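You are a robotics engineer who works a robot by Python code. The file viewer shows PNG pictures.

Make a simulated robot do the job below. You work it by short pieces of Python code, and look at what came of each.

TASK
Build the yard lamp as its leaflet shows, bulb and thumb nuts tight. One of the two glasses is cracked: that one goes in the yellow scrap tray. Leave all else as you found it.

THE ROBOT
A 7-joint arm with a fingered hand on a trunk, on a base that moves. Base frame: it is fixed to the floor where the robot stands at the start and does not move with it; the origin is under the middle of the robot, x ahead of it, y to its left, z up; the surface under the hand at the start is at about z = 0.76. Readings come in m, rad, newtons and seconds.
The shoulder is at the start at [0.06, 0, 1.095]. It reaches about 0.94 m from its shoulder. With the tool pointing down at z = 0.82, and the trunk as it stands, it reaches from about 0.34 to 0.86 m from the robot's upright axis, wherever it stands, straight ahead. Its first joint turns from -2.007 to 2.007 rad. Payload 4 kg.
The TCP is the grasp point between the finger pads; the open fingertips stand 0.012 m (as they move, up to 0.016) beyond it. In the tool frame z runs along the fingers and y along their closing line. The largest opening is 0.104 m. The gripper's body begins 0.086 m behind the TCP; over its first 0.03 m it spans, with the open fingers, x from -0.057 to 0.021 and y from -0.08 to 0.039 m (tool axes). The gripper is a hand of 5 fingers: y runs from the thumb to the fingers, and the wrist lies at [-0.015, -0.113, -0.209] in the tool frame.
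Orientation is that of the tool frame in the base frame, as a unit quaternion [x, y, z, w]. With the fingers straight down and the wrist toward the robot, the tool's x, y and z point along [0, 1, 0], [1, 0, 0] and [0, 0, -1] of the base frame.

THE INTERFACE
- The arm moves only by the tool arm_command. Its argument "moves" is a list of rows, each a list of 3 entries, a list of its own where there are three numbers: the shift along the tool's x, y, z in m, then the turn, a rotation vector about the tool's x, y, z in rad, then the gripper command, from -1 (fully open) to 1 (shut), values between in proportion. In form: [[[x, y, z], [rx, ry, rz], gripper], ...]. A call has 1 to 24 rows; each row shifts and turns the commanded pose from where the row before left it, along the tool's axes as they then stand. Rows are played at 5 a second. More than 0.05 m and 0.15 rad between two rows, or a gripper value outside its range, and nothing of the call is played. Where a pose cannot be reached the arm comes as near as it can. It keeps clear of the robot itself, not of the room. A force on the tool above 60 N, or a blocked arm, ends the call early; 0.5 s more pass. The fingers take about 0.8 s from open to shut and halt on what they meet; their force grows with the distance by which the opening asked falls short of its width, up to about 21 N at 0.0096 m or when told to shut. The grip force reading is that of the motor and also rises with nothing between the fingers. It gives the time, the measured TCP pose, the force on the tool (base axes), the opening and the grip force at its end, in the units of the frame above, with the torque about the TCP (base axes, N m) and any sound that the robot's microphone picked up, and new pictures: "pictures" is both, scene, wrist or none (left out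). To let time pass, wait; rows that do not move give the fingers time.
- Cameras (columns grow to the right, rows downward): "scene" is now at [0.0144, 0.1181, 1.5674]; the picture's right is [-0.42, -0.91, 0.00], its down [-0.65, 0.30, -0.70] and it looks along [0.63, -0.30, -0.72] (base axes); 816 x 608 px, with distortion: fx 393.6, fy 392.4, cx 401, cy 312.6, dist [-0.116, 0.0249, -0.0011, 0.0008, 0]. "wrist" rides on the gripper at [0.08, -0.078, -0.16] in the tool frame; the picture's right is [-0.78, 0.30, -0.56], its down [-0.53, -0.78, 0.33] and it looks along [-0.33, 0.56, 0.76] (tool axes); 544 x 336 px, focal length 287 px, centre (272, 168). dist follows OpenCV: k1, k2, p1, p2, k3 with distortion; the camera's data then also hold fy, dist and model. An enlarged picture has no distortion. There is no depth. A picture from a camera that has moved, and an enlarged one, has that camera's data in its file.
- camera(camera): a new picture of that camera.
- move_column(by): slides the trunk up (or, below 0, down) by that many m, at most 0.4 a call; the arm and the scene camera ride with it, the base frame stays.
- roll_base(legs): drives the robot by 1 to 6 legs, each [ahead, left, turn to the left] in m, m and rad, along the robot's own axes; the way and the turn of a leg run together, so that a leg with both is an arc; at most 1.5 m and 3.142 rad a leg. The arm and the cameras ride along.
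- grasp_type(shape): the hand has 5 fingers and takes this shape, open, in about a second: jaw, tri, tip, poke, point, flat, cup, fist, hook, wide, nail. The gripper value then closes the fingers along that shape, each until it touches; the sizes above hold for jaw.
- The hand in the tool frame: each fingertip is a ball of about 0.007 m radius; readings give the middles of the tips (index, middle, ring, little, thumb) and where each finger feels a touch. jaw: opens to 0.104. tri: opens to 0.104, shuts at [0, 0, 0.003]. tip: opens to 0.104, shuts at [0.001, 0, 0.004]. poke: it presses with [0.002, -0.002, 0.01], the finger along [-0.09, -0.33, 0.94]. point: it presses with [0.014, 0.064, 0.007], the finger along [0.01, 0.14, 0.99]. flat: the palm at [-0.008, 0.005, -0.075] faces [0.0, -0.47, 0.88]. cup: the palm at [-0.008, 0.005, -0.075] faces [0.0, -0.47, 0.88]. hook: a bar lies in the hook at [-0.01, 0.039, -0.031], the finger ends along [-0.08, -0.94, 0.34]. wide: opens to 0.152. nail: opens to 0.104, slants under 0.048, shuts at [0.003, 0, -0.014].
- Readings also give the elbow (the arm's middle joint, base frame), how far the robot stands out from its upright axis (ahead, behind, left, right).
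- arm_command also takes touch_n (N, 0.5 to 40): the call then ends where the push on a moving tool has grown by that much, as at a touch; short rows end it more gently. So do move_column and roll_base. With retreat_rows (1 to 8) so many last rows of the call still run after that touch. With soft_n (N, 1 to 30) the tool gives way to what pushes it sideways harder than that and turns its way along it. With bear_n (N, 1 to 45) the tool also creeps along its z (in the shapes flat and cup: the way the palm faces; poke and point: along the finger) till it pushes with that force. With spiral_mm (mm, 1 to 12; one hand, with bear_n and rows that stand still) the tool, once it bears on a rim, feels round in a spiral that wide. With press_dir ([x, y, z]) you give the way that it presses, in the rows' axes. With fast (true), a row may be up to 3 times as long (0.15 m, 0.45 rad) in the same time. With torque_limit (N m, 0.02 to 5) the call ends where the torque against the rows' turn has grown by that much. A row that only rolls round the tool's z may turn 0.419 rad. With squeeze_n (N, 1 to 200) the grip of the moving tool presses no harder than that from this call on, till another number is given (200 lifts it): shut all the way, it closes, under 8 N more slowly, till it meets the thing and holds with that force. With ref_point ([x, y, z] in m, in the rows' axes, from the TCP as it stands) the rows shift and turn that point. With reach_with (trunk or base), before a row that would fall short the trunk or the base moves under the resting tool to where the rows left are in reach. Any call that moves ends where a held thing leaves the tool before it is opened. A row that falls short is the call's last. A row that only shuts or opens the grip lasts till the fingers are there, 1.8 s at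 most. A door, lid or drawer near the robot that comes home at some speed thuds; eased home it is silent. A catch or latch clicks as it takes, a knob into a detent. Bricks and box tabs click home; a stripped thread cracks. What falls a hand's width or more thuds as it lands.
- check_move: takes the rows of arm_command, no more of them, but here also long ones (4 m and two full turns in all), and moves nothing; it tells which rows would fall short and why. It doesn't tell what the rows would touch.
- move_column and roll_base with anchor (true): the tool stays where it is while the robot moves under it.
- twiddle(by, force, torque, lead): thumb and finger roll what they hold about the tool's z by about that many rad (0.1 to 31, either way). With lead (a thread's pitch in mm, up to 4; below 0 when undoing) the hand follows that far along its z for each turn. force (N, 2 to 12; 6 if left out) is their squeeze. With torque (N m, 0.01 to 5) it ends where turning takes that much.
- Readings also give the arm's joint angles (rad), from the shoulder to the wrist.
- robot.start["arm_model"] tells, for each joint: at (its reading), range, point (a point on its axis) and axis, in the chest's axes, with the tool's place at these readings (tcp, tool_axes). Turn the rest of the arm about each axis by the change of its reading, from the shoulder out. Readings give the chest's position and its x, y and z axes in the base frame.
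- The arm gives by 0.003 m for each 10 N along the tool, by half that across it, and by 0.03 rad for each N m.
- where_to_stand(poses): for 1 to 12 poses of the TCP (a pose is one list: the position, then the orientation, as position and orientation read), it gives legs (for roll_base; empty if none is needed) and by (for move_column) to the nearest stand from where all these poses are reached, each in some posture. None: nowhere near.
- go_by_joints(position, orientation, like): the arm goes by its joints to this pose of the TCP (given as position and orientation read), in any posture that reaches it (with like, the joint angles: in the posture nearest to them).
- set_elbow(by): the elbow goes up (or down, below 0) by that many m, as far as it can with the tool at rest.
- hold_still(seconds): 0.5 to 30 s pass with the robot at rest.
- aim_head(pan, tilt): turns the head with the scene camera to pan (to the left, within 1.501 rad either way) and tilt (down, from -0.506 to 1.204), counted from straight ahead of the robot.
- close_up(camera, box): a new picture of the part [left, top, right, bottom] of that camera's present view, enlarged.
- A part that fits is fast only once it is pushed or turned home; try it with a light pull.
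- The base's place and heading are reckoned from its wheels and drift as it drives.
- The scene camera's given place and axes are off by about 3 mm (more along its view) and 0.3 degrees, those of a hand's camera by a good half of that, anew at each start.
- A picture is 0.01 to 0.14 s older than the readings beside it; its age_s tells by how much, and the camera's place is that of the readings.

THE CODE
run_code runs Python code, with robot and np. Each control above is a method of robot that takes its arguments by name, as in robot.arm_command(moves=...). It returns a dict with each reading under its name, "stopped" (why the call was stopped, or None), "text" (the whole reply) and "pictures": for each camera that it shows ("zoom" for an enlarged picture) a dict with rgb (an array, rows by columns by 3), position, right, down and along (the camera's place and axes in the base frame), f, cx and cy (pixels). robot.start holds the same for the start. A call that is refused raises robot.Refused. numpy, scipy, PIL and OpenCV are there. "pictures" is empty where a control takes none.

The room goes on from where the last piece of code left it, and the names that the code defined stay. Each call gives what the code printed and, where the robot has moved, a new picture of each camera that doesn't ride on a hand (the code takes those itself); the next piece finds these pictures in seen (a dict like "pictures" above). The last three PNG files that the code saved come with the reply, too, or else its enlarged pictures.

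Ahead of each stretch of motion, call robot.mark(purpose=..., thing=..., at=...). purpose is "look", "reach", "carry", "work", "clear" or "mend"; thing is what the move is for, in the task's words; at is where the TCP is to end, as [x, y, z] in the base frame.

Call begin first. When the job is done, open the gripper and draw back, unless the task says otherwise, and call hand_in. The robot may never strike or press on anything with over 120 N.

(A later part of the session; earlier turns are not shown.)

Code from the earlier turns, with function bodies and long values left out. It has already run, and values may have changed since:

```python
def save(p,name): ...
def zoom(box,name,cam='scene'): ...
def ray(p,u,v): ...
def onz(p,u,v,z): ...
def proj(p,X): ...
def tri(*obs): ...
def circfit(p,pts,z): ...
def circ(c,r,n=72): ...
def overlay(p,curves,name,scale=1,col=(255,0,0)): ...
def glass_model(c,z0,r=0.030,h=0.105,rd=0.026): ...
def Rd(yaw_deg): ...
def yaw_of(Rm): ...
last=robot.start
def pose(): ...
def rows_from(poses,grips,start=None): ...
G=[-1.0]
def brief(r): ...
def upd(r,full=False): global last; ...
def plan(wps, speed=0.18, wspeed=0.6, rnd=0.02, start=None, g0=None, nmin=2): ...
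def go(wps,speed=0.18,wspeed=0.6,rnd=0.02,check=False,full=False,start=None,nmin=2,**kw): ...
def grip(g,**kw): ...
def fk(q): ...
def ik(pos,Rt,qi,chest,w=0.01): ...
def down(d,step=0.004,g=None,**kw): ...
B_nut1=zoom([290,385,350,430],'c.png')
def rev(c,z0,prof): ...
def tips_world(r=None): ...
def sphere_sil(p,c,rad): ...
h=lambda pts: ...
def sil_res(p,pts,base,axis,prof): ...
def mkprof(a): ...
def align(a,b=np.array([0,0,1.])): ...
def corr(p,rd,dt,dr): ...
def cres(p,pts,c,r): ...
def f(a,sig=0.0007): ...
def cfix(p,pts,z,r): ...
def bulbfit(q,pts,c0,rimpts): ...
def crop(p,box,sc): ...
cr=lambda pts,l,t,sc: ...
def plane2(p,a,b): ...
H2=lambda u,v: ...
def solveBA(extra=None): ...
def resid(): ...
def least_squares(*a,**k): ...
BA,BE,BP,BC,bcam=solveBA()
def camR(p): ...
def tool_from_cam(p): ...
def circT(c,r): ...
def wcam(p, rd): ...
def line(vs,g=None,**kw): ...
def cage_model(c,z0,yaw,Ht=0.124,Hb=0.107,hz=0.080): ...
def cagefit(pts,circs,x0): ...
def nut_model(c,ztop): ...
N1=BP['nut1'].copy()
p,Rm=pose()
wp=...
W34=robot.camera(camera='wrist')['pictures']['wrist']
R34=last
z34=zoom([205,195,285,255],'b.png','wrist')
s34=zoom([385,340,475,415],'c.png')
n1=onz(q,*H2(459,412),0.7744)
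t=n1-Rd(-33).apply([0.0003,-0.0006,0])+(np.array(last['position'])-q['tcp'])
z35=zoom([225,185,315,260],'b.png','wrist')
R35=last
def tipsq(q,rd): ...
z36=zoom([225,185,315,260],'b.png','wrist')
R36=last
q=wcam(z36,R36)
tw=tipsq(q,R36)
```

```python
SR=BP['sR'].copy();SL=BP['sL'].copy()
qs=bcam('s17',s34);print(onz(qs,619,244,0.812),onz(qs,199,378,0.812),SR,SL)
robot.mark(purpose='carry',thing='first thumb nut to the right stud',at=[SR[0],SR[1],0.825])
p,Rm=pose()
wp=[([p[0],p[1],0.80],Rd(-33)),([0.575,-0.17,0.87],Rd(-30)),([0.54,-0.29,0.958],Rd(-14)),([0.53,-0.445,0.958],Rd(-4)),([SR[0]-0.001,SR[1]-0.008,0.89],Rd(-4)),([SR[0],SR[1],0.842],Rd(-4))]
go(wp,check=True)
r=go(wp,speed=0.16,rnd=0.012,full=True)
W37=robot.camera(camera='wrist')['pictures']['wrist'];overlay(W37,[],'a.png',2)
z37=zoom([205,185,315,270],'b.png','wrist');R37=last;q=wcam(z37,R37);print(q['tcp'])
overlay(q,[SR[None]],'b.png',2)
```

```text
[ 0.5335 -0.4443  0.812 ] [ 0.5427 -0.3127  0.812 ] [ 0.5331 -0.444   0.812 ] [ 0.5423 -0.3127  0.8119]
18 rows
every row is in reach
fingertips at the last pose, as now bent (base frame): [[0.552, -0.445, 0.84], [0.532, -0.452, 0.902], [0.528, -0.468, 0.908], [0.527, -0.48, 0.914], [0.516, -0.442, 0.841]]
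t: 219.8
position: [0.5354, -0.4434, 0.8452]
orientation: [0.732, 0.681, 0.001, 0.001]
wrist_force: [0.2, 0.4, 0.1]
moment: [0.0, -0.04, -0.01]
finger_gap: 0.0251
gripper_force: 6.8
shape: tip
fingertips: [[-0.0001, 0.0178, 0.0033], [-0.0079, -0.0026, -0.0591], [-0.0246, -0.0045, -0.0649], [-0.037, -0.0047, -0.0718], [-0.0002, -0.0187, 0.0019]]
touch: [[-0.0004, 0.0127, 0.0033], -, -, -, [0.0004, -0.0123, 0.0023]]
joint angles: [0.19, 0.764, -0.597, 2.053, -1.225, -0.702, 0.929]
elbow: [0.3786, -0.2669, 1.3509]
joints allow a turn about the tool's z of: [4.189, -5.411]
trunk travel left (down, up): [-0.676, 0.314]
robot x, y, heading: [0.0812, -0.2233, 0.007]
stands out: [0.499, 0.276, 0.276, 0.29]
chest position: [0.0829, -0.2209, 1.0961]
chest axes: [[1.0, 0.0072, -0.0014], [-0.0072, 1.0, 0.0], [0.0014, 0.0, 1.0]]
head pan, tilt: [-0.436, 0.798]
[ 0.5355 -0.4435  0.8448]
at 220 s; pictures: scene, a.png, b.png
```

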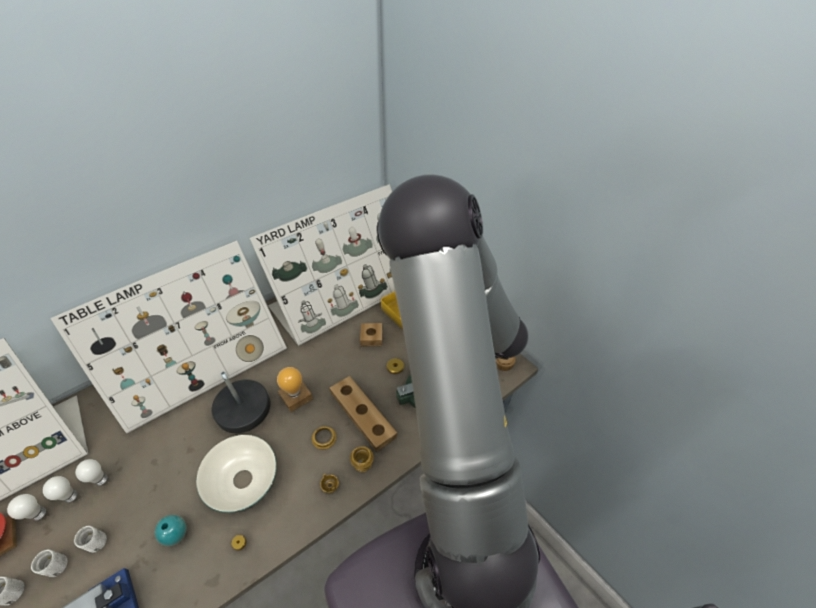

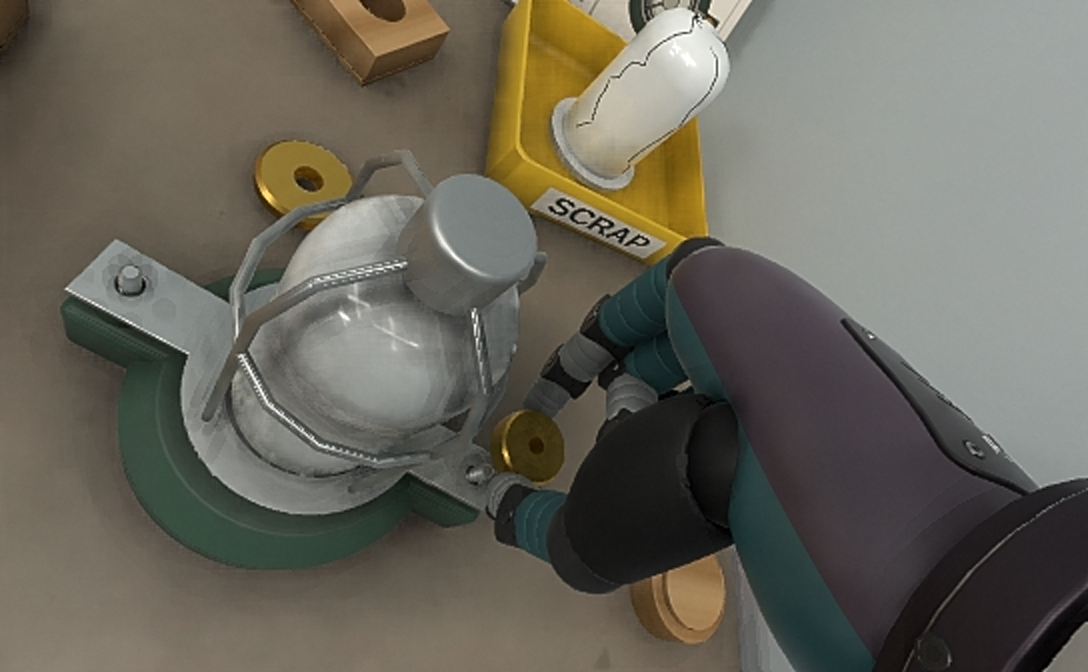

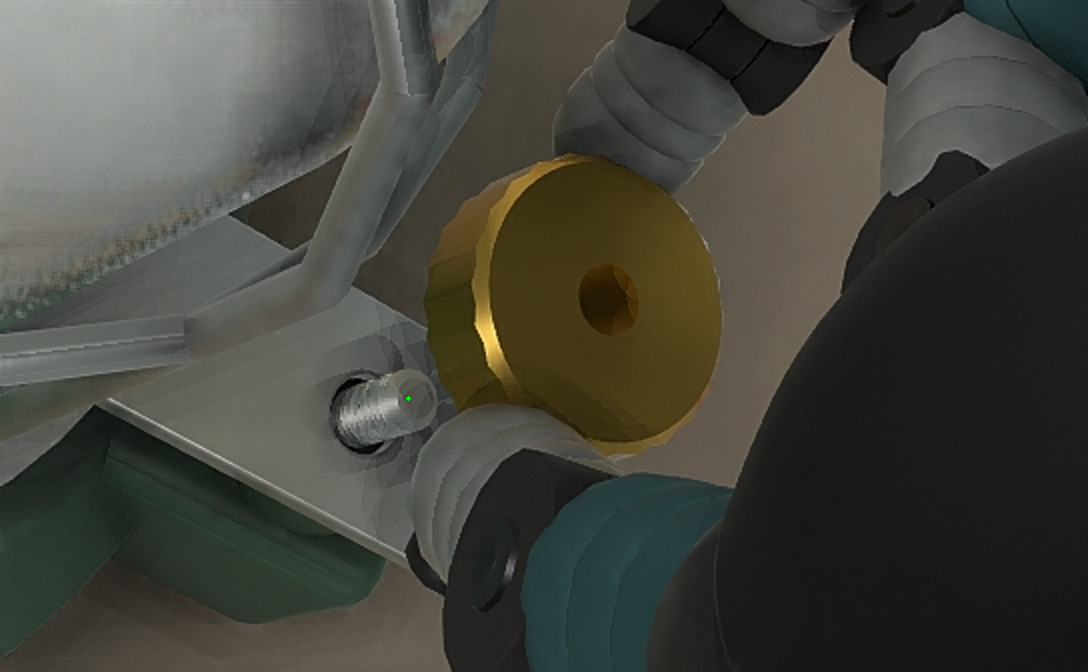

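```python
def nutfit(q,face,hole,zt,side=None):
    def f(a):
        n=np.array([a[3],a[4],1]);n/=np.linalg.norm(n);c=a[:3];out=[]
        for uv in face:
            o,d=ray(q,*uv);X=o+d*((c-o)@n)/(d@n);out.append(np.linalg.norm(X-c)-a[5])
        o,d=ray(q,*hole);out+=list(np.cross(c-o,d));out.append(c[2]-zt)
        return np.array(out)*1000
    s=least_squares(f,[*onz(q,*hole,zt),0,0,0.012],x_scale=[.001]*3+[.02,.02,.001]);return s.x,s.fun.round(2)
face37=h([(489,280),(500,222),(535,177),(585,161),(640,175),(690,222),(720,300),(712,375),(680,422),(630,443),(570,428),(515,375),(496,330)])
a,e=nutfit(q,face37,H2(609,299),q['tcp'][2]+0.0009);print(a,e)
st=onz(q,*H2(415,398),0.812);print('stud',st,'offset nut-stud',a[:2]-st[:2],'nut in tool',q['R'].inv().apply(a[:3]-q['tcp']))
q36=wcam(z36,R36)
face36=h([(393,315),(405,252),(445,200),(505,181),(570,198),(625,255),(655,340),(645,430),(610,487),(555,511),(430,445),(402,380)])
print(nutfit(q36,face36,H2(529,341),0.7744))
```

```text
[ 0.5366 -0.4438  0.8457  0.0422 -0.0199  0.0121] [-0.03  0.02  0.04 -0.03  0.   -0.    0.03 -0.03 -0.01  0.03 -0.04  0.05
 -0.02 -0.02  0.01 -0.02  0.  ]
stud [ 0.5335 -0.4447  0.812 ] offset nut-stud [0.0031 0.0008] nut in tool [-0.0003  0.0012 -0.0009]
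(array([ 0.5952, -0.1287,  0.7744, -0.0085, -0.0769,  0.0125]), array([-0.02,  0.1 ,  0.02, -0.15,  0.04,  0.04,  0.03, -0.11,  0.09,
        0.02,  0.06, -0.12,  0.02, -0.05,  0.04,  0.  ]))
at 220 s; pictures: none, as the robot has not moved
```

```python
z37c=zoom([170,215,270,275],'c.png','wrist');overlay(z37c,[],'c.png',2)
p,Rm=pose()
r=go([([p[0]-0.0026,p[1]-0.0011,p[2]-0.008],Rm),([p[0]-0.0026,p[1]-0.0011,p[2]-0.015],Rm)],speed=0.025,rnd=0.002,full=True)
z38=zoom([205,185,315,270],'b.png','wrist');R38=last;q=wcam(z38,R38);print(q['tcp'])
overlay(q,[SR[None]],'b.png',2)
z38c=zoom([170,215,270,275],'a.png','wrist');overlay(z38c,[],'a.png',2)
```

```text
t: 221.3
position: [0.5333, -0.4436, 0.8287]
orientation: [0.73, 0.683, -0.001, 0.001]
wrist_force: [0.0, -0.3, -0.6]
moment: [0.01, -0.01, 0.0]
finger_gap: 0.0251
gripper_force: 7.5
shape: tip
fingertips: [[-0.0001, 0.0178, 0.0033], [-0.0079, -0.0026, -0.0591], [-0.0246, -0.0045, -0.0649], [-0.037, -0.0047, -0.0718], [-0.0002, -0.0187, 0.0019]]
touch: [[0.0, 0.0122, 0.0028], -, -, -, [-0.0004, -0.0119, 0.0013]]
joint angles: [0.204, 0.81, -0.585, 2.049, -1.173, -0.726, 0.871]
elbow: [0.3916, -0.2704, 1.3364]
joints allow a turn about the tool's z of: [4.189, -5.411]
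trunk travel left (down, up): [-0.676, 0.314]
robot x, y, heading: [0.0812, -0.2233, 0.007]
stands out: [0.496, 0.276, 0.276, 0.291]
chest position: [0.0829, -0.221, 1.0961]
chest axes: [[1.0, 0.0072, -0.0014], [-0.0072, 1.0, 0.0001], [0.0014, 0.0, 1.0]]
head pan, tilt: [-0.436, 0.798]
[ 0.5329 -0.4441  0.8284]
at 221 s; pictures: scene, c.png, b.png, a.png
```

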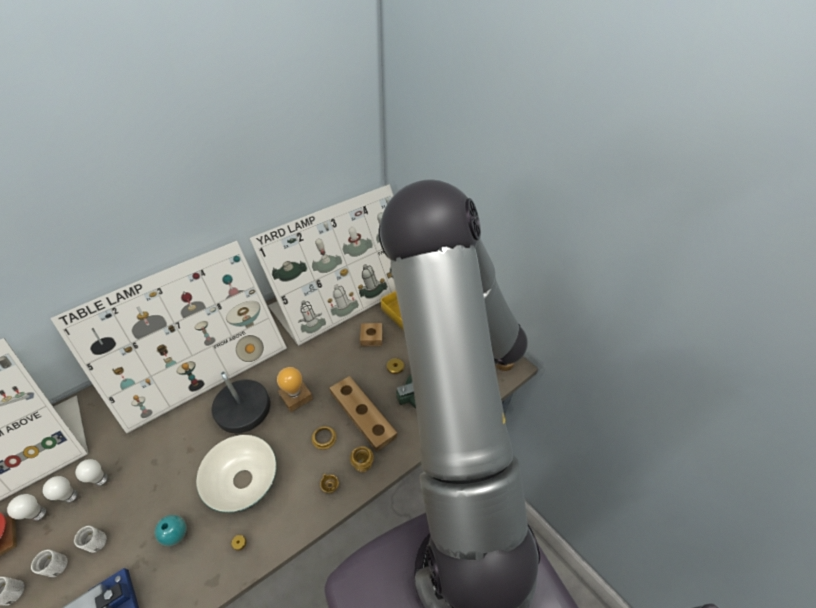

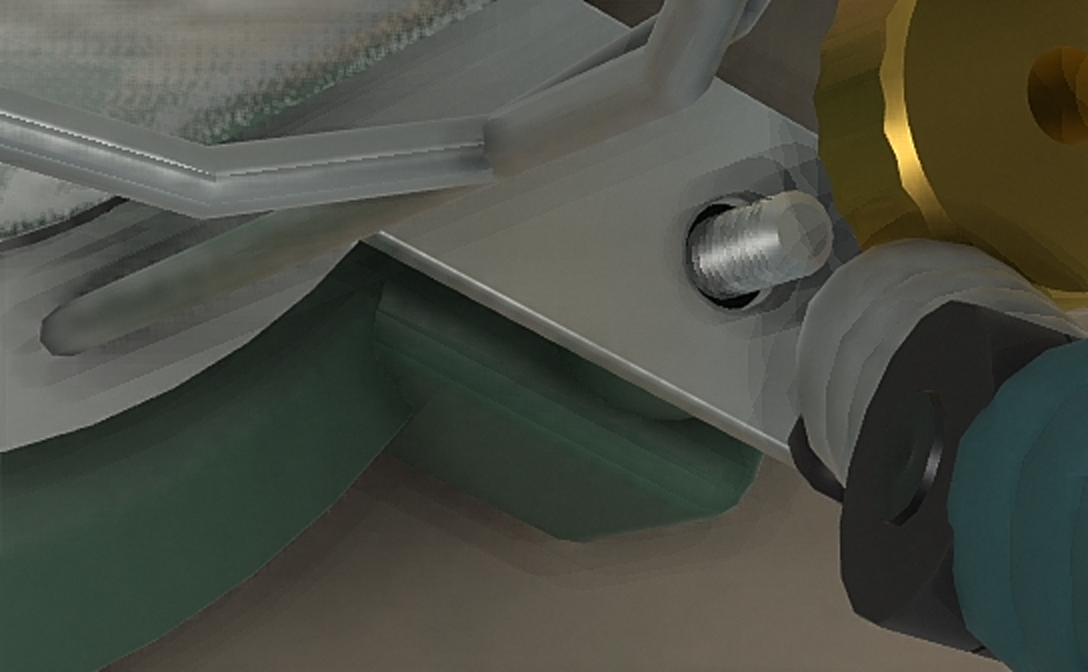

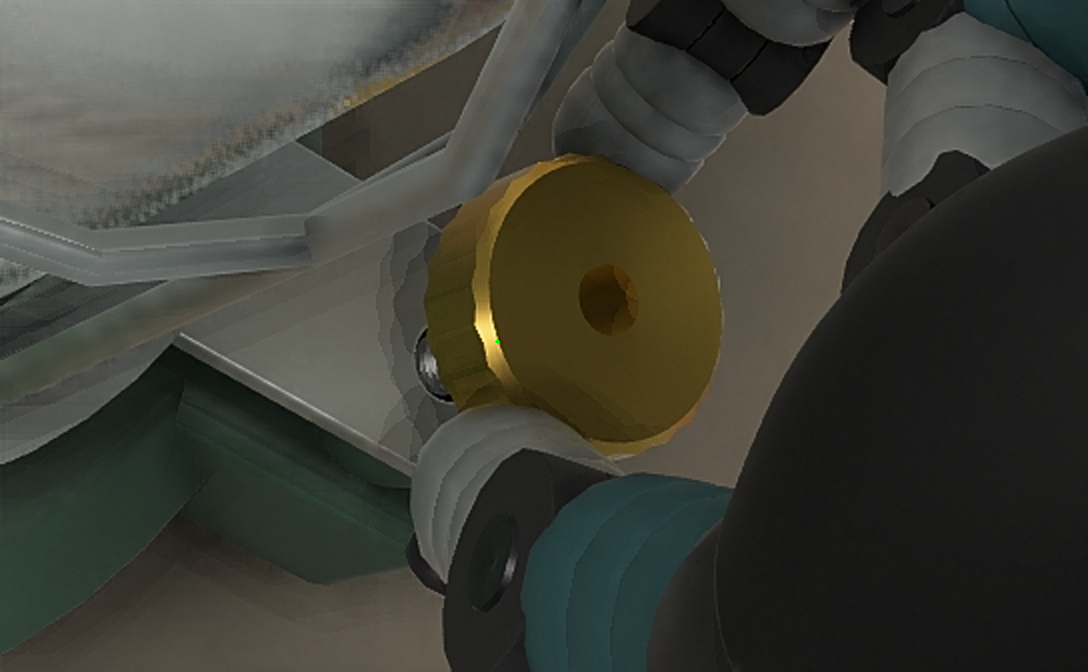

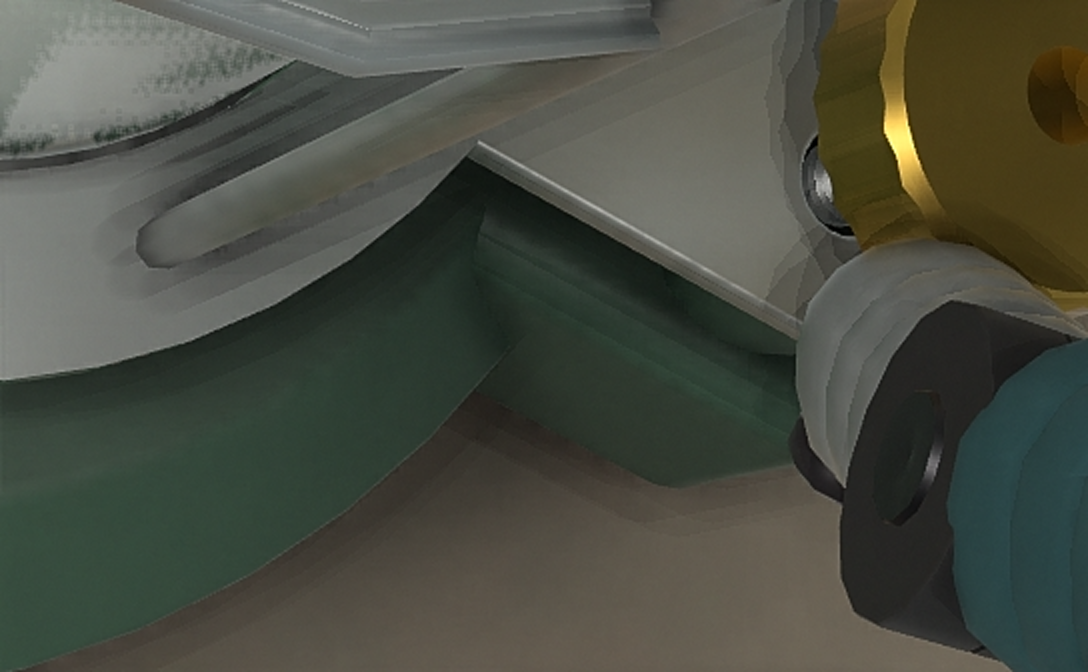

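```python
k37=onz(wcam(z37c,R37),*H2(380,232),0.8025);k38=onz(wcam(z38c,R38),*H2(477,143),0.8025);print(k37,k38)
st38=st+(k38-k37)
a,e=nutfit(q,face37,H2(609,299),q['tcp'][2]+0.0009)
nb=a[:2]-0.5*0.014*a[3:5];d=st38[:2]-nb;print('stud',st38,'nut bottom',nb,'needed',d)
```

```text
[ 0.5244 -0.4192  0.8025] [ 0.5244 -0.4187  0.8025]
stud [ 0.5335 -0.4441  0.812 ] nut bottom [ 0.5337 -0.4443] needed [-0.0002  0.0002]
at 221 s; pictures: none, as the robot has not moved
```

```python
r=line([[0,0,-0.0015]]*9,touch_n=2.0)
z39=zoom([205,185,315,270],'b.png','wrist');R39=last;q=wcam(z39,R39);print(q['tcp'])
overlay(q,[SR[None]],'b.png',2)
```

```text
t: 223.3
position: [0.5306, -0.4427, 0.8206]
orientation: [0.73, 0.683, -0.001, 0.001]
wrist_force: [0.3, 0.1, 0.1]
moment: [-0.03, -0.01, 0.01]
finger_gap: 0.0252
gripper_force: 7.1
shape: tip
fingertips: [[-0.0001, 0.0178, 0.0033], [-0.0079, -0.0026, -0.0591], [-0.0246, -0.0045, -0.0649], [-0.037, -0.0047, -0.0718], [-0.0002, -0.0187, 0.0019]]
touch: [[-0.0005, 0.0131, 0.003], -, -, -, [0.0001, -0.0122, 0.0023]]
joint angles: [0.209, 0.833, -0.578, 2.047, -1.145, -0.733, 0.848]
elbow: [0.3921, -0.2704, 1.33]
joints allow a turn about the tool's z of: [4.189, -5.411]
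trunk travel left (down, up): [-0.676, 0.314]
robot x, y, heading: [0.0812, -0.2233, 0.007]
stands out: [0.495, 0.276, 0.276, 0.291]
chest position: [0.0829, -0.221, 1.0961]
chest axes: [[1.0, 0.0071, -0.0014], [-0.0071, 1.0, 0.0001], [0.0014, -0.0001, 1.0]]
head pan, tilt: [-0.436, 0.798]
stopped in row 7: the force on the tool changed by as much as was asked; the commanded pose now lies on the row's line, as far along as the tool got
[ 0.5314 -0.4435  0.8207]
at 223 s; pictures: scene, b.png
```

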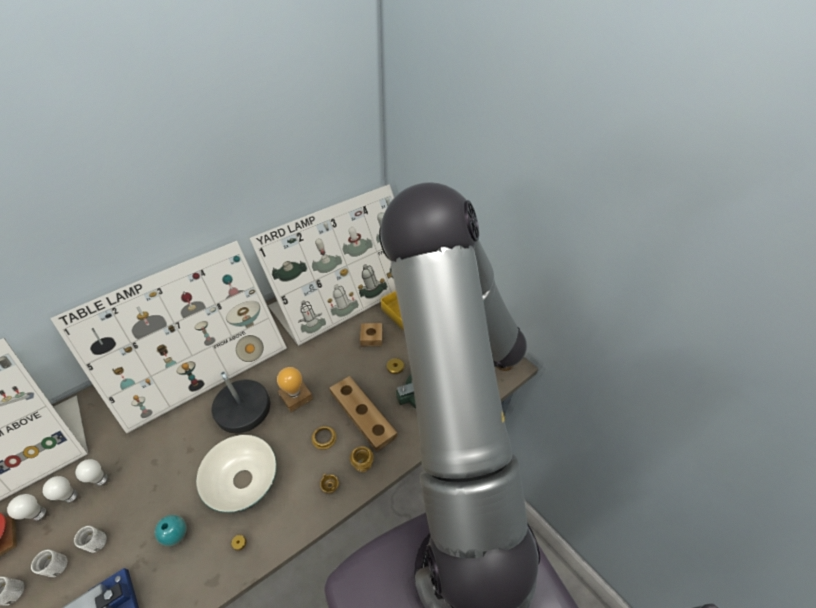

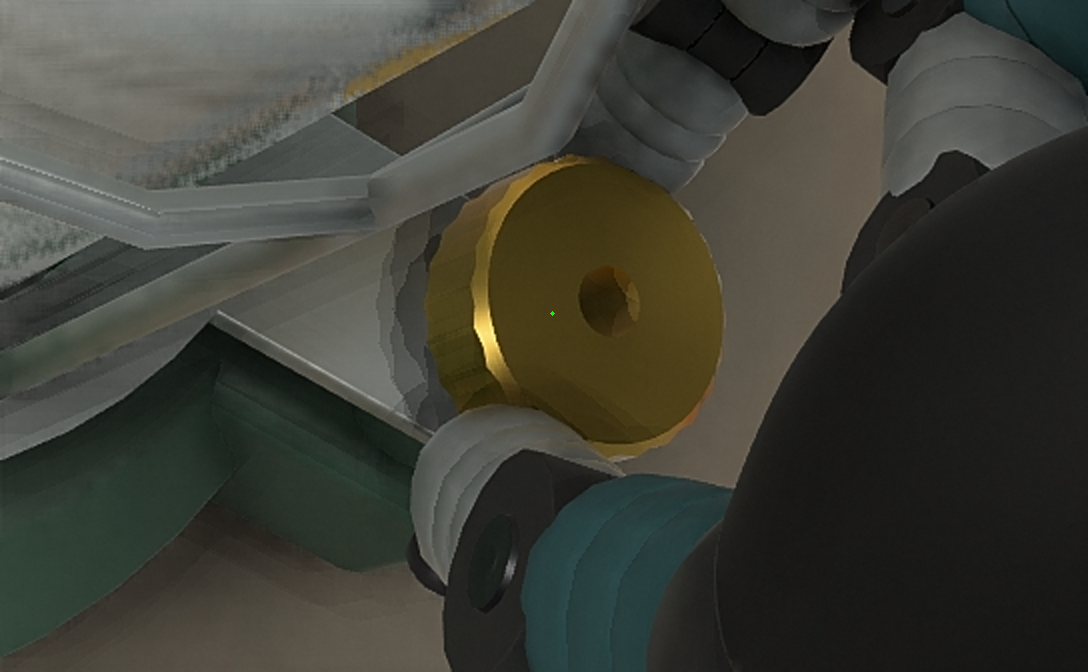

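```python
robot.mark(purpose='work',thing='first thumb nut, screwed down',at=[SR[0],SR[1],0.816])
r=upd(robot.twiddle(by=6.3,force=5,torque=0.06,lead=0.8),True)
z40=zoom([205,185,315,270],'b.png','wrist');R40=last;q=wcam(z40,R40);print(q['tcp'])
overlay(q,[SR[None]],'b.png',2)
```

```text
t: 243.8
position: [0.5326, -0.4443, 0.8205]
orientation: [0.73, 0.683, -0.001, 0.001]
wrist_force: [-0.7, -0.8, -0.2]
moment: [0.02, -0.01, -0.01]
finger_gap: 0.0284
gripper_force: 0.2
shape: tip
fingertips: [[0.0063, 0.0211, 0.0043], [-0.008, -0.0019, -0.0517], [-0.0251, -0.0061, -0.0586], [-0.0379, -0.0056, -0.0662], [-0.007, -0.0207, 0.0031]]
joint angles: [0.209, 0.836, -0.578, 2.046, -1.143, -0.735, 0.845]
elbow: [0.3952, -0.2776, 1.33]
trunk travel left (down, up): [-0.676, 0.314]
robot x, y, heading: [0.0812, -0.2233, 0.007]
stands out: [0.497, 0.276, 0.276, 0.291]
chest position: [0.0829, -0.221, 1.0961]
chest axes: [[1.0, 0.0072, -0.0014], [-0.0072, 1.0, 0.0], [0.0014, 0.0, 1.0]]
head pan, tilt: [-0.436, 0.798]
fingers rolled: 6.336
strokes: 10
[ 0.5323 -0.4438  0.82  ]
at 244 s; pictures: scene, b.png
```

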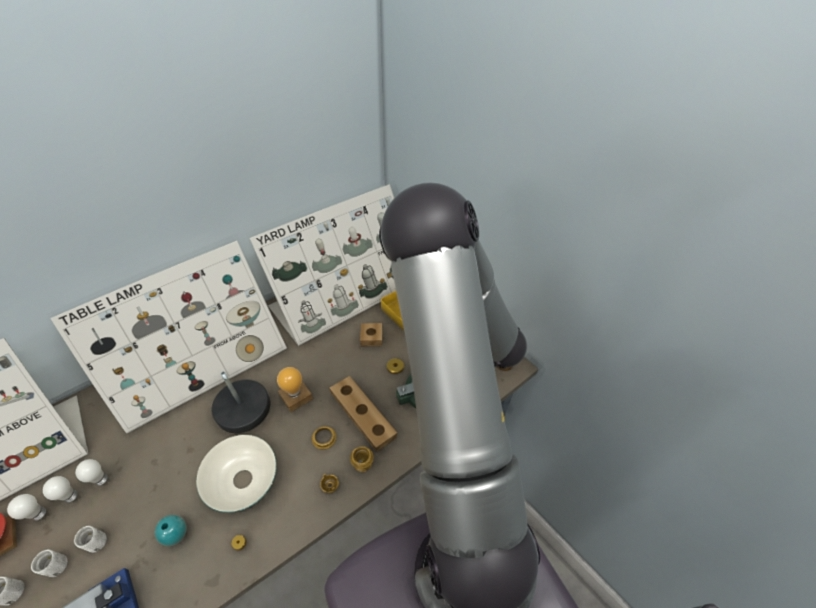

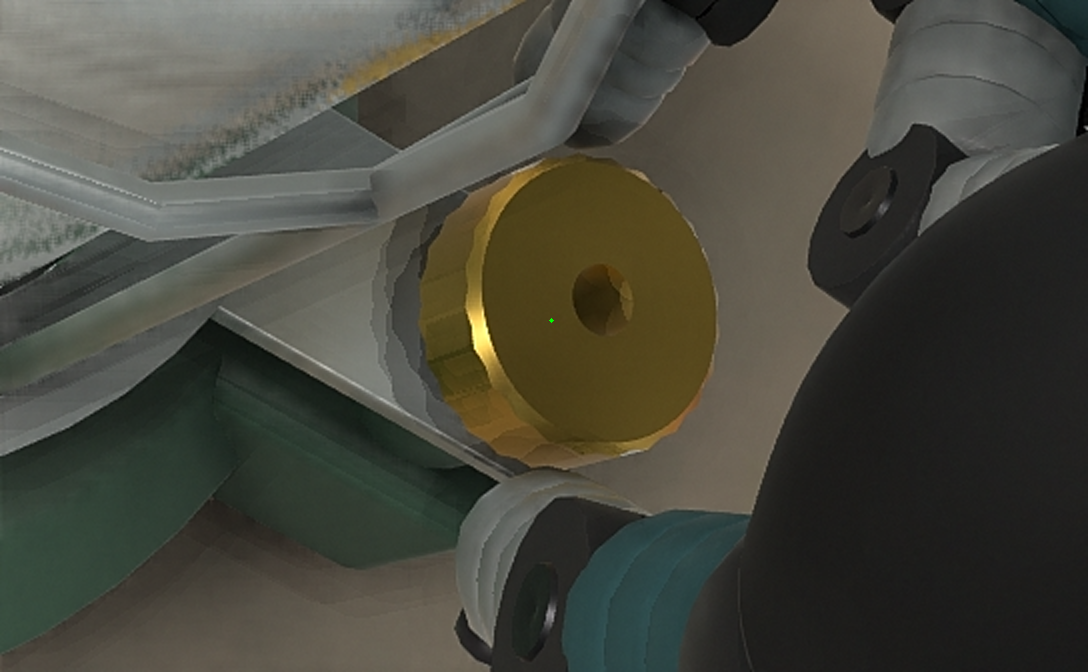

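```python
KOFF=(st-k37)[:2]
def nut_h(q,hole,corner,koff):
    k=onz(q,*H2(*corner),0.8025);ax=k[:2]+koff
    o,d=ray(q,*H2(*hole));t=(ax-o[:2])@d[:2]/(d[:2]@d[:2]);X=o+t*d
    return round(X[2],5),round(np.linalg.norm(X[:2]-ax),5),q['R'].inv().apply(X-q['tcp'])
print(nut_h(wcam(z39,R39),(610,300),(218,312),KOFF),nut_h(q,(603,299),(220,307),KOFF))
r=upd(robot.twiddle(by=12.6,force=5,torque=0.06,lead=1.0),True)
z41=zoom([205,185,315,270],'b.png','wrist');R41=last;q=wcam(z41,R41);print(q['tcp'])
overlay(q,[SR[None]],'b.png',2)
```

```text
(np.float64(0.82202), np.float64(0.00039), array([-0.0002,  0.0009, -0.0013])) (np.float64(0.82042), np.float64(0.00042), array([ 0.    ,  0.0011, -0.0005]))
t: 283.7
position: [0.5318, -0.444, 0.8184]
orientation: [0.73, 0.683, -0.001, 0.001]
wrist_force: [-0.5, 0.9, -1.1]
mean force: [-1.2, -0.04, 0.01]
moment: [0.0, 0.03, -0.06]
finger_gap: 0.0243
gripper_force: 0.1
shape: tip
fingertips: [[0.0072, 0.022, 0.0036], [-0.0082, -0.0032, -0.0498], [-0.0251, -0.0067, -0.0575], [-0.0358, -0.0075, -0.0641], [-0.0072, -0.02, 0.0043]]
joint angles: [0.211, 0.841, -0.576, 2.044, -1.136, -0.738, 0.84]
elbow: [0.3955, -0.2743, 1.3267]
trunk travel left (down, up): [-0.676, 0.314]
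robot x, y, heading: [0.0812, -0.2233, 0.007]
stands out: [0.497, 0.276, 0.276, 0.291]
chest position: [0.0829, -0.221, 1.0961]
chest axes: [[1.0, 0.0072, -0.0014], [-0.0072, 1.0, 0.0001], [0.0014, 0.0, 1.0]]
head pan, tilt: [-0.436, 0.798]
fingers rolled: 12.619
strokes: 19
[ 0.5318 -0.4443  0.8184]
at 284 s; pictures: scene, b.png
```

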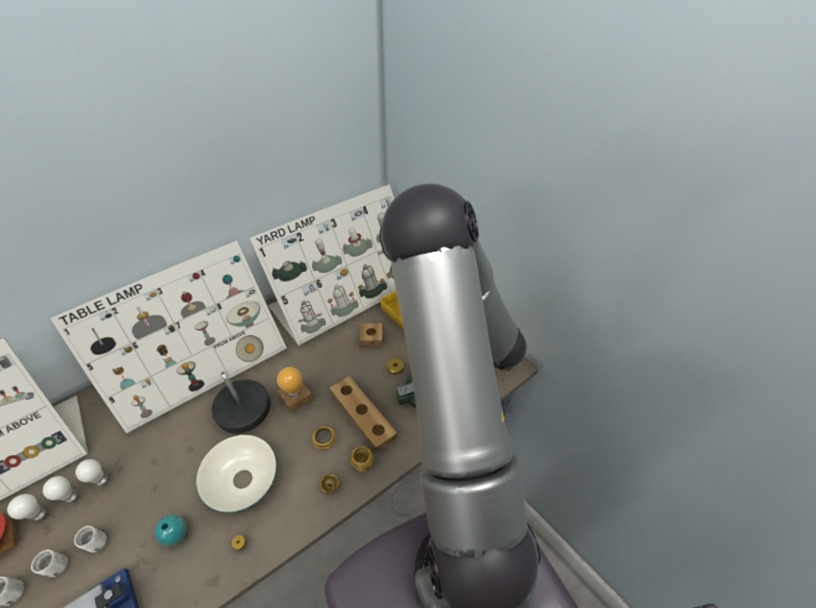

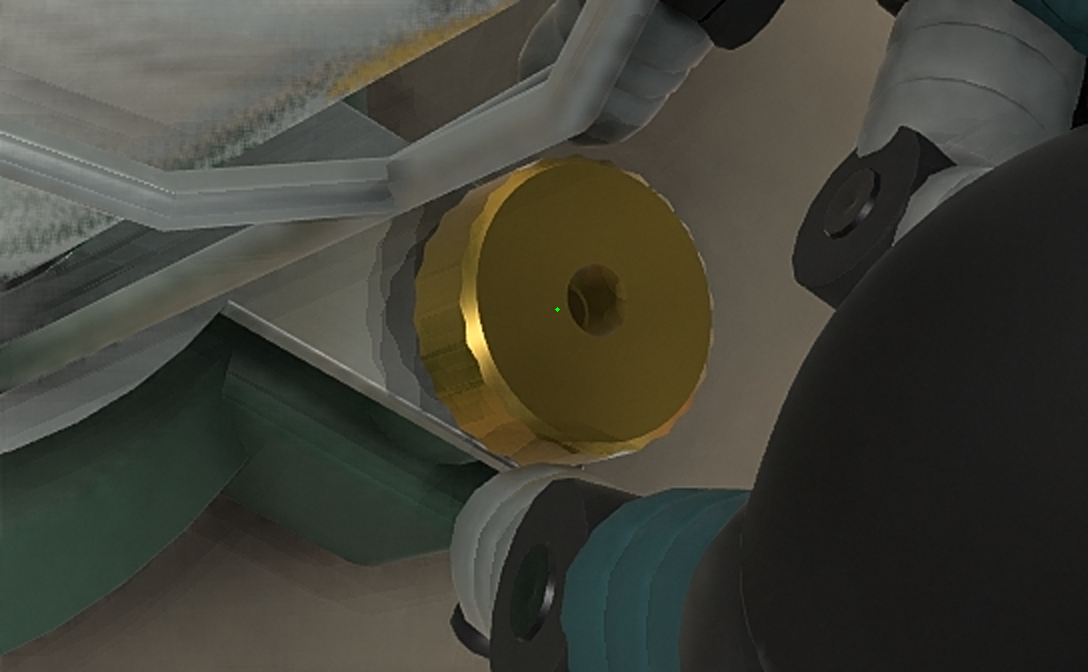

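```python
print(nut_h(q,(597,299),(229,301),KOFF))
r=upd(robot.twiddle(by=9.5,force=5,torque=0.06,lead=1.0),True)
z42=zoom([205,185,315,270],'b.png','wrist');R42=last;q=wcam(z42,R42);print(q['tcp'])
overlay(q,[SR[None]],'b.png',2)
```

```text
(np.float64(0.81773), np.float64(0.00046), array([0.    , 0.0013, 0.0006]))
t: 298.6
position: [0.5317, -0.4444, 0.8181]
orientation: [0.731, 0.682, 0.0, 0.0]
wrist_force: [0.7, -0.6, 0.6]
mean force: [0.31, -0.38, 0.1]
moment: [0.02, -0.03, 0.03]
finger_gap: 0.033
gripper_force: 0.0
shape: tip
fingertips: [[0.0008, 0.0229, 0.0039], [-0.0092, -0.0025, -0.0496], [-0.025, -0.0059, -0.0571], [-0.0354, -0.0067, -0.0632], [-0.0002, -0.0232, 0.003]]
joint angles: [0.211, 0.843, -0.574, 2.046, -1.131, -0.737, 0.84]
elbow: [0.3955, -0.2743, 1.3267]
trunk travel left (down, up): [-0.676, 0.314]
robot x, y, heading: [0.0812, -0.2233, 0.007]
stands out: [0.499, 0.276, 0.276, 0.291]
chest position: [0.0829, -0.221, 1.0961]
chest axes: [[1.0, 0.0071, -0.0014], [-0.0071, 1.0, 0.0001], [0.0014, 0.0, 1.0]]
head pan, tilt: [-0.436, 0.798]
fingers rolled: 4.014
strokes: 6
stopped: the twist at the wrist rose to the torque asked for
[ 0.5316 -0.4442  0.8182]
at 299 s; pictures: scene, b.png
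```

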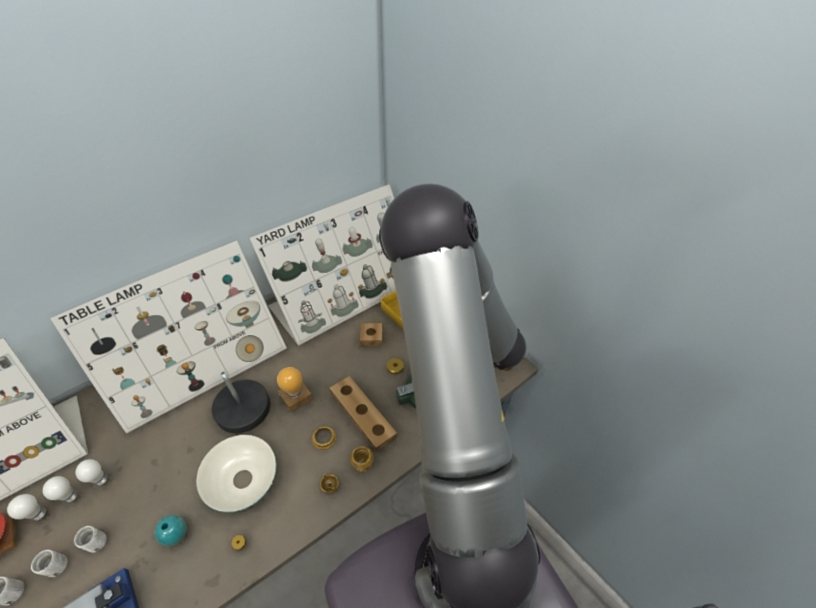

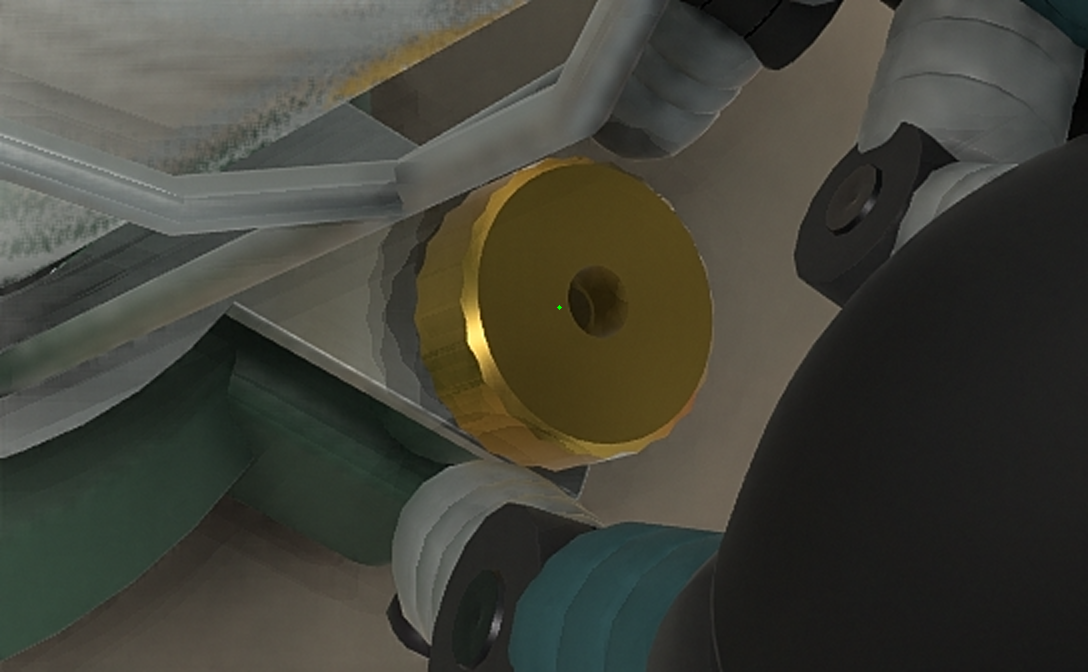

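```python
nh=nut_h(q,(598,301),(233,303),KOFF);print(nh)
r=upd(robot.arm_command(moves=[[[0,0.001,0.0015],[0,0,0],0.4]]+[[[0,0,0],[0,0,0],1.0]]*3,squeeze_n=17),True);G[0]=1.0
r=upd(robot.arm_command(moves=[[[0,0,0],[0,0,0.04],1.0]]*11,torque_limit=0.17),True)
z43=zoom([205,185,315,270],'b.png','wrist');R43=last;q=wcam(z43,R43);print(q['tcp'])
overlay(q,[SR[None]],'b.png',2)
```

```text
(np.float64(0.81727), np.float64(0.00049), array([-0.0003,  0.0013,  0.001 ]))
t: 300.6
position: [0.5338, -0.4442, 0.8158]
orientation: [0.731, 0.682, 0.0, 0.0]
wrist_force: [0.0, 0.2, 0.0]
mean force: [-0.12, 0.07, 0.17]
moment: [0.0, 0.01, 0.0]
finger_gap: 0.0209
gripper_force: 8.2
shape: tip
fingertips: [[0.0005, 0.0168, 0.0046], [-0.0081, -0.0023, -0.0562], [-0.0251, -0.0069, -0.0627], [-0.0361, -0.0073, -0.0695], [-0.0002, -0.0195, 0.0033]]
touch: [[0.0008, 0.013, 0.0044], -, -, -, [-0.0003, -0.0118, 0.0031]]
joint angles: [0.211, 0.846, -0.572, 2.04, -1.131, -0.735, 0.841]
elbow: [0.3973, -0.2755, 1.3264]
joints allow a turn about the tool's z of: [4.189, -5.411]
trunk travel left (down, up): [-0.676, 0.314]
robot x, y, heading: [0.0812, -0.2233, 0.007]
stands out: [0.495, 0.276, 0.276, 0.291]
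chest position: [0.0829, -0.221, 1.0961]
chest axes: [[1.0, 0.0071, -0.0014], [-0.0071, 1.0, 0.0], [0.0014, 0.0, 1.0]]
head pan, tilt: [-0.436, 0.798]
t: 305.1
position: [0.5318, -0.4436, 0.816]
orientation: [0.861, 0.509, 0.0, -0.001]
wrist_force: [-1.9, -0.4, 3.1]
moment: [-0.01, -0.02, 0.19]
finger_gap: 0.0206
gripper_force: 16.9
shape: tip
fingertips: [[-0.0001, 0.0176, 0.0046], [-0.0079, -0.0019, -0.0592], [-0.0252, -0.0045, -0.0648], [-0.0373, -0.0062, -0.0701], [-0.0012, -0.0179, 0.0029]]
touch: [[0.0001, 0.0131, 0.0039], -, -, -, [0.0, -0.0127, 0.0026]]
joint angles: [0.065, 0.831, -0.583, 2.112, -0.707, -0.503, 0.923]
elbow: [0.3989, -0.2346, 1.3334]
joints allow a turn about the tool's z of: [3.665, -5.934]
trunk travel left (down, up): [-0.676, 0.314]
robot x, y, heading: [0.0812, -0.2233, 0.007]
stands out: [0.494, 0.276, 0.276, 0.291]
chest position: [0.0825, -0.2207, 1.0962]
chest axes: [[1.0, 0.0071, -0.0011], [-0.0071, 1.0, -0.0002], [0.0011, 0.0002, 1.0]]
head pan, tilt: [-0.436, 0.798]
[ 0.5323 -0.4445  0.816 ]
at 305 s; pictures: scene, b.png
```

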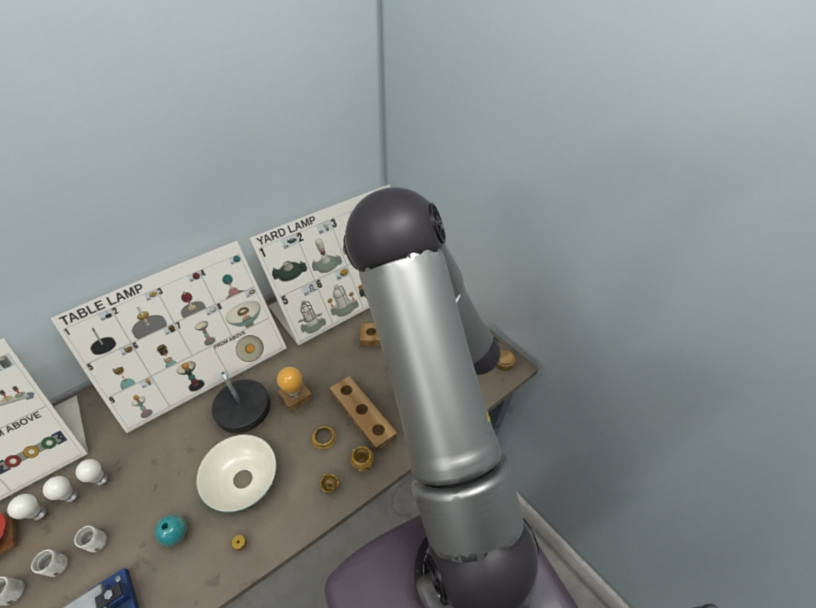

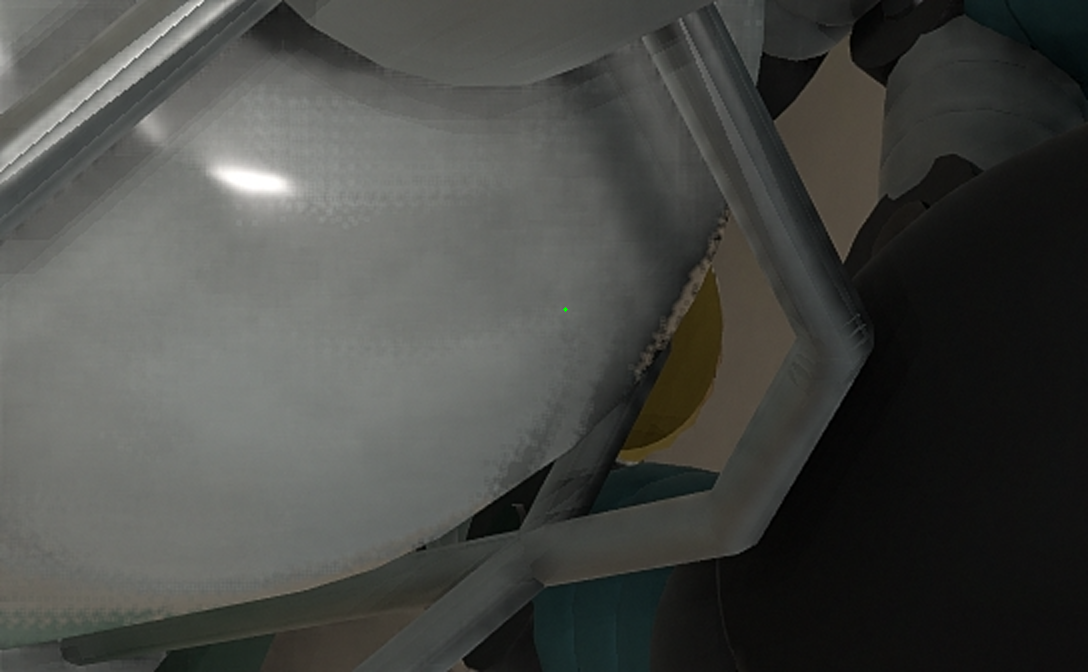

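```python
r=grip(0.3)
r=upd(robot.arm_command(moves=[[[0,0,0],[0,0,-w],0.3] for w in (0.08,0.16,0.16,0.16,0.08)]),False)
z44=zoom([205,185,315,270],'a.png','wrist');R44=last;q=wcam(z44,R44);print(q['tcp'])
overlay(q,[SR[None]],'a.png',2)
```

```text
t: 306.5
position: [0.5318, -0.4439, 0.8155]
orientation: [0.862, 0.508, 0.0, -0.001]
wrist_force: [0.1, -0.5, 0.8]
mean force: [-0.86, 0.12, 0.65]
moment: [-0.01, -0.03, 0.02]
finger_gap: 0.0377
gripper_force: 0.1
shape: tip
fingertips: [[-0.0004, 0.0254, 0.0033], [-0.0077, -0.0042, -0.0478], [-0.0253, -0.006, -0.0563], [-0.0362, -0.009, -0.0631], [0.0, -0.0257, 0.0036]]
joint angles: [0.063, 0.833, -0.585, 2.114, -0.7, -0.503, 0.923]
elbow: [0.3989, -0.2346, 1.3334]
joints allow a turn about the tool's z of: [3.665, -5.934]
trunk travel left (down, up): [-0.676, 0.314]
robot x, y, heading: [0.0813, -0.2233, 0.007]
stands out: [0.499, 0.276, 0.276, 0.291]
chest position: [0.0829, -0.2208, 1.0961]
chest axes: [[1.0, 0.0072, -0.0014], [-0.0072, 1.0, -0.0001], [0.0014, 0.0001, 1.0]]
head pan, tilt: [-0.436, 0.798]
t 308.0 pos [0.5319, -0.4441, 0.8158] yaw 7.9 F [0.3, 0.2, -0.4] M [-0.01, -0.01, -0.03] gap 0.0377 gf 0.1 stop None
[ 0.5328 -0.4445  0.8157]
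at 308 s; pictures: scene, a.png
```

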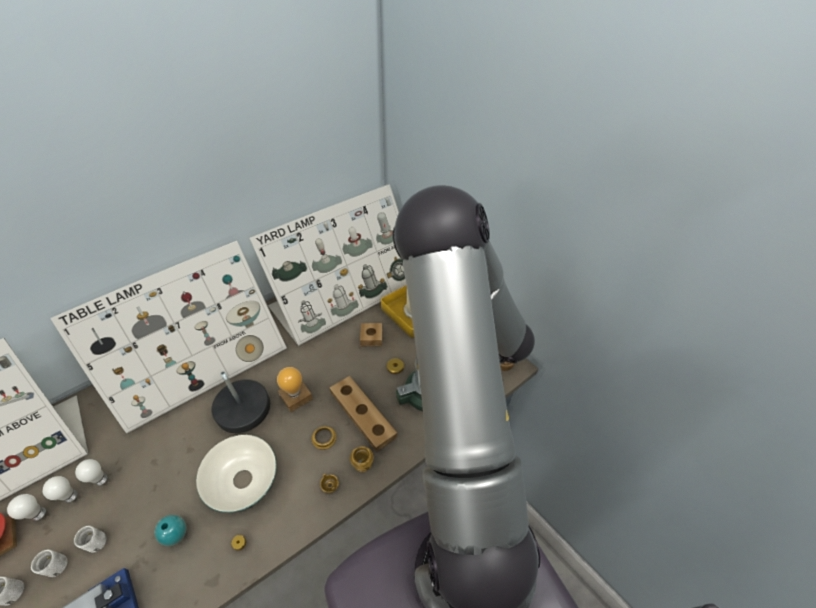

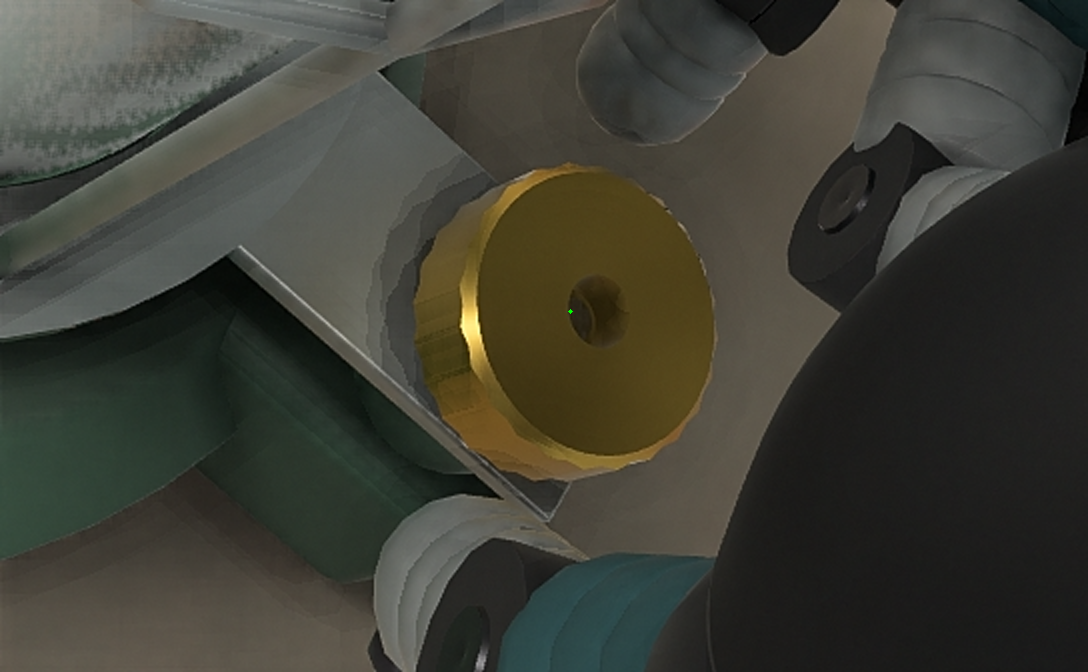

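```python
r=upd(robot.arm_command(moves=[[[0,0,0],[0,0,0],1.0]]*4,squeeze_n=19),False);G[0]=1.0
r=upd(robot.arm_command(moves=[[[0,0,0],[0,0,0.04],1.0]]*7+[[[0,0,0],[0,0,0],1.0]]*2,torque_limit=0.25),True)
z45=zoom([205,185,315,270],'b.png','wrist');R45=last;q=wcam(z45,R45);print(q['tcp'])
overlay(q,[SR[None]],'b.png',2)
```

```text
t 310.4 pos [0.5316, -0.4439, 0.8157] yaw 7.7 F [-1.9, 1.0, 0.3] M [0.0, 0.0, 0.0] gap 0.0202 gf 9.4 stop None
t: 312.7
position: [0.5317, -0.4431, 0.8157]
orientation: [0.755, 0.656, 0.0, -0.001]
wrist_force: [0.9, 1.6, 0.3]
mean force: [0.82, 1.45, 0.05]
moment: [0.04, -0.02, 0.18]
finger_gap: 0.0201
gripper_force: 18.6
shape: tip
fingertips: [[0.0, 0.016, 0.0023], [-0.0088, -0.0031, -0.0593], [-0.0248, -0.0037, -0.0666], [-0.0367, -0.0063, -0.0704], [-0.0032, -0.0176, 0.004]]
touch: [[0.0003, 0.0121, 0.0033], -, -, -, [-0.0019, -0.0136, 0.0022]]
joint angles: [0.208, 0.834, -0.552, 2.058, -1.066, -0.684, 0.846]
elbow: [0.395, -0.2727, 1.3334]
joints allow a turn about the tool's z of: [4.014, -5.585]
trunk travel left (down, up): [-0.676, 0.314]
robot x, y, heading: [0.0813, -0.2233, 0.007]
stands out: [0.495, 0.276, 0.276, 0.29]
chest position: [0.0831, -0.2208, 1.0958]
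chest axes: [[1.0, 0.0072, -0.0016], [-0.0072, 1.0, -0.0001], [0.0016, 0.0001, 1.0]]
head pan, tilt: [-0.436, 0.798]
[ 0.5324 -0.4433  0.815 ]
at 313 s; pictures: scene, b.png
```

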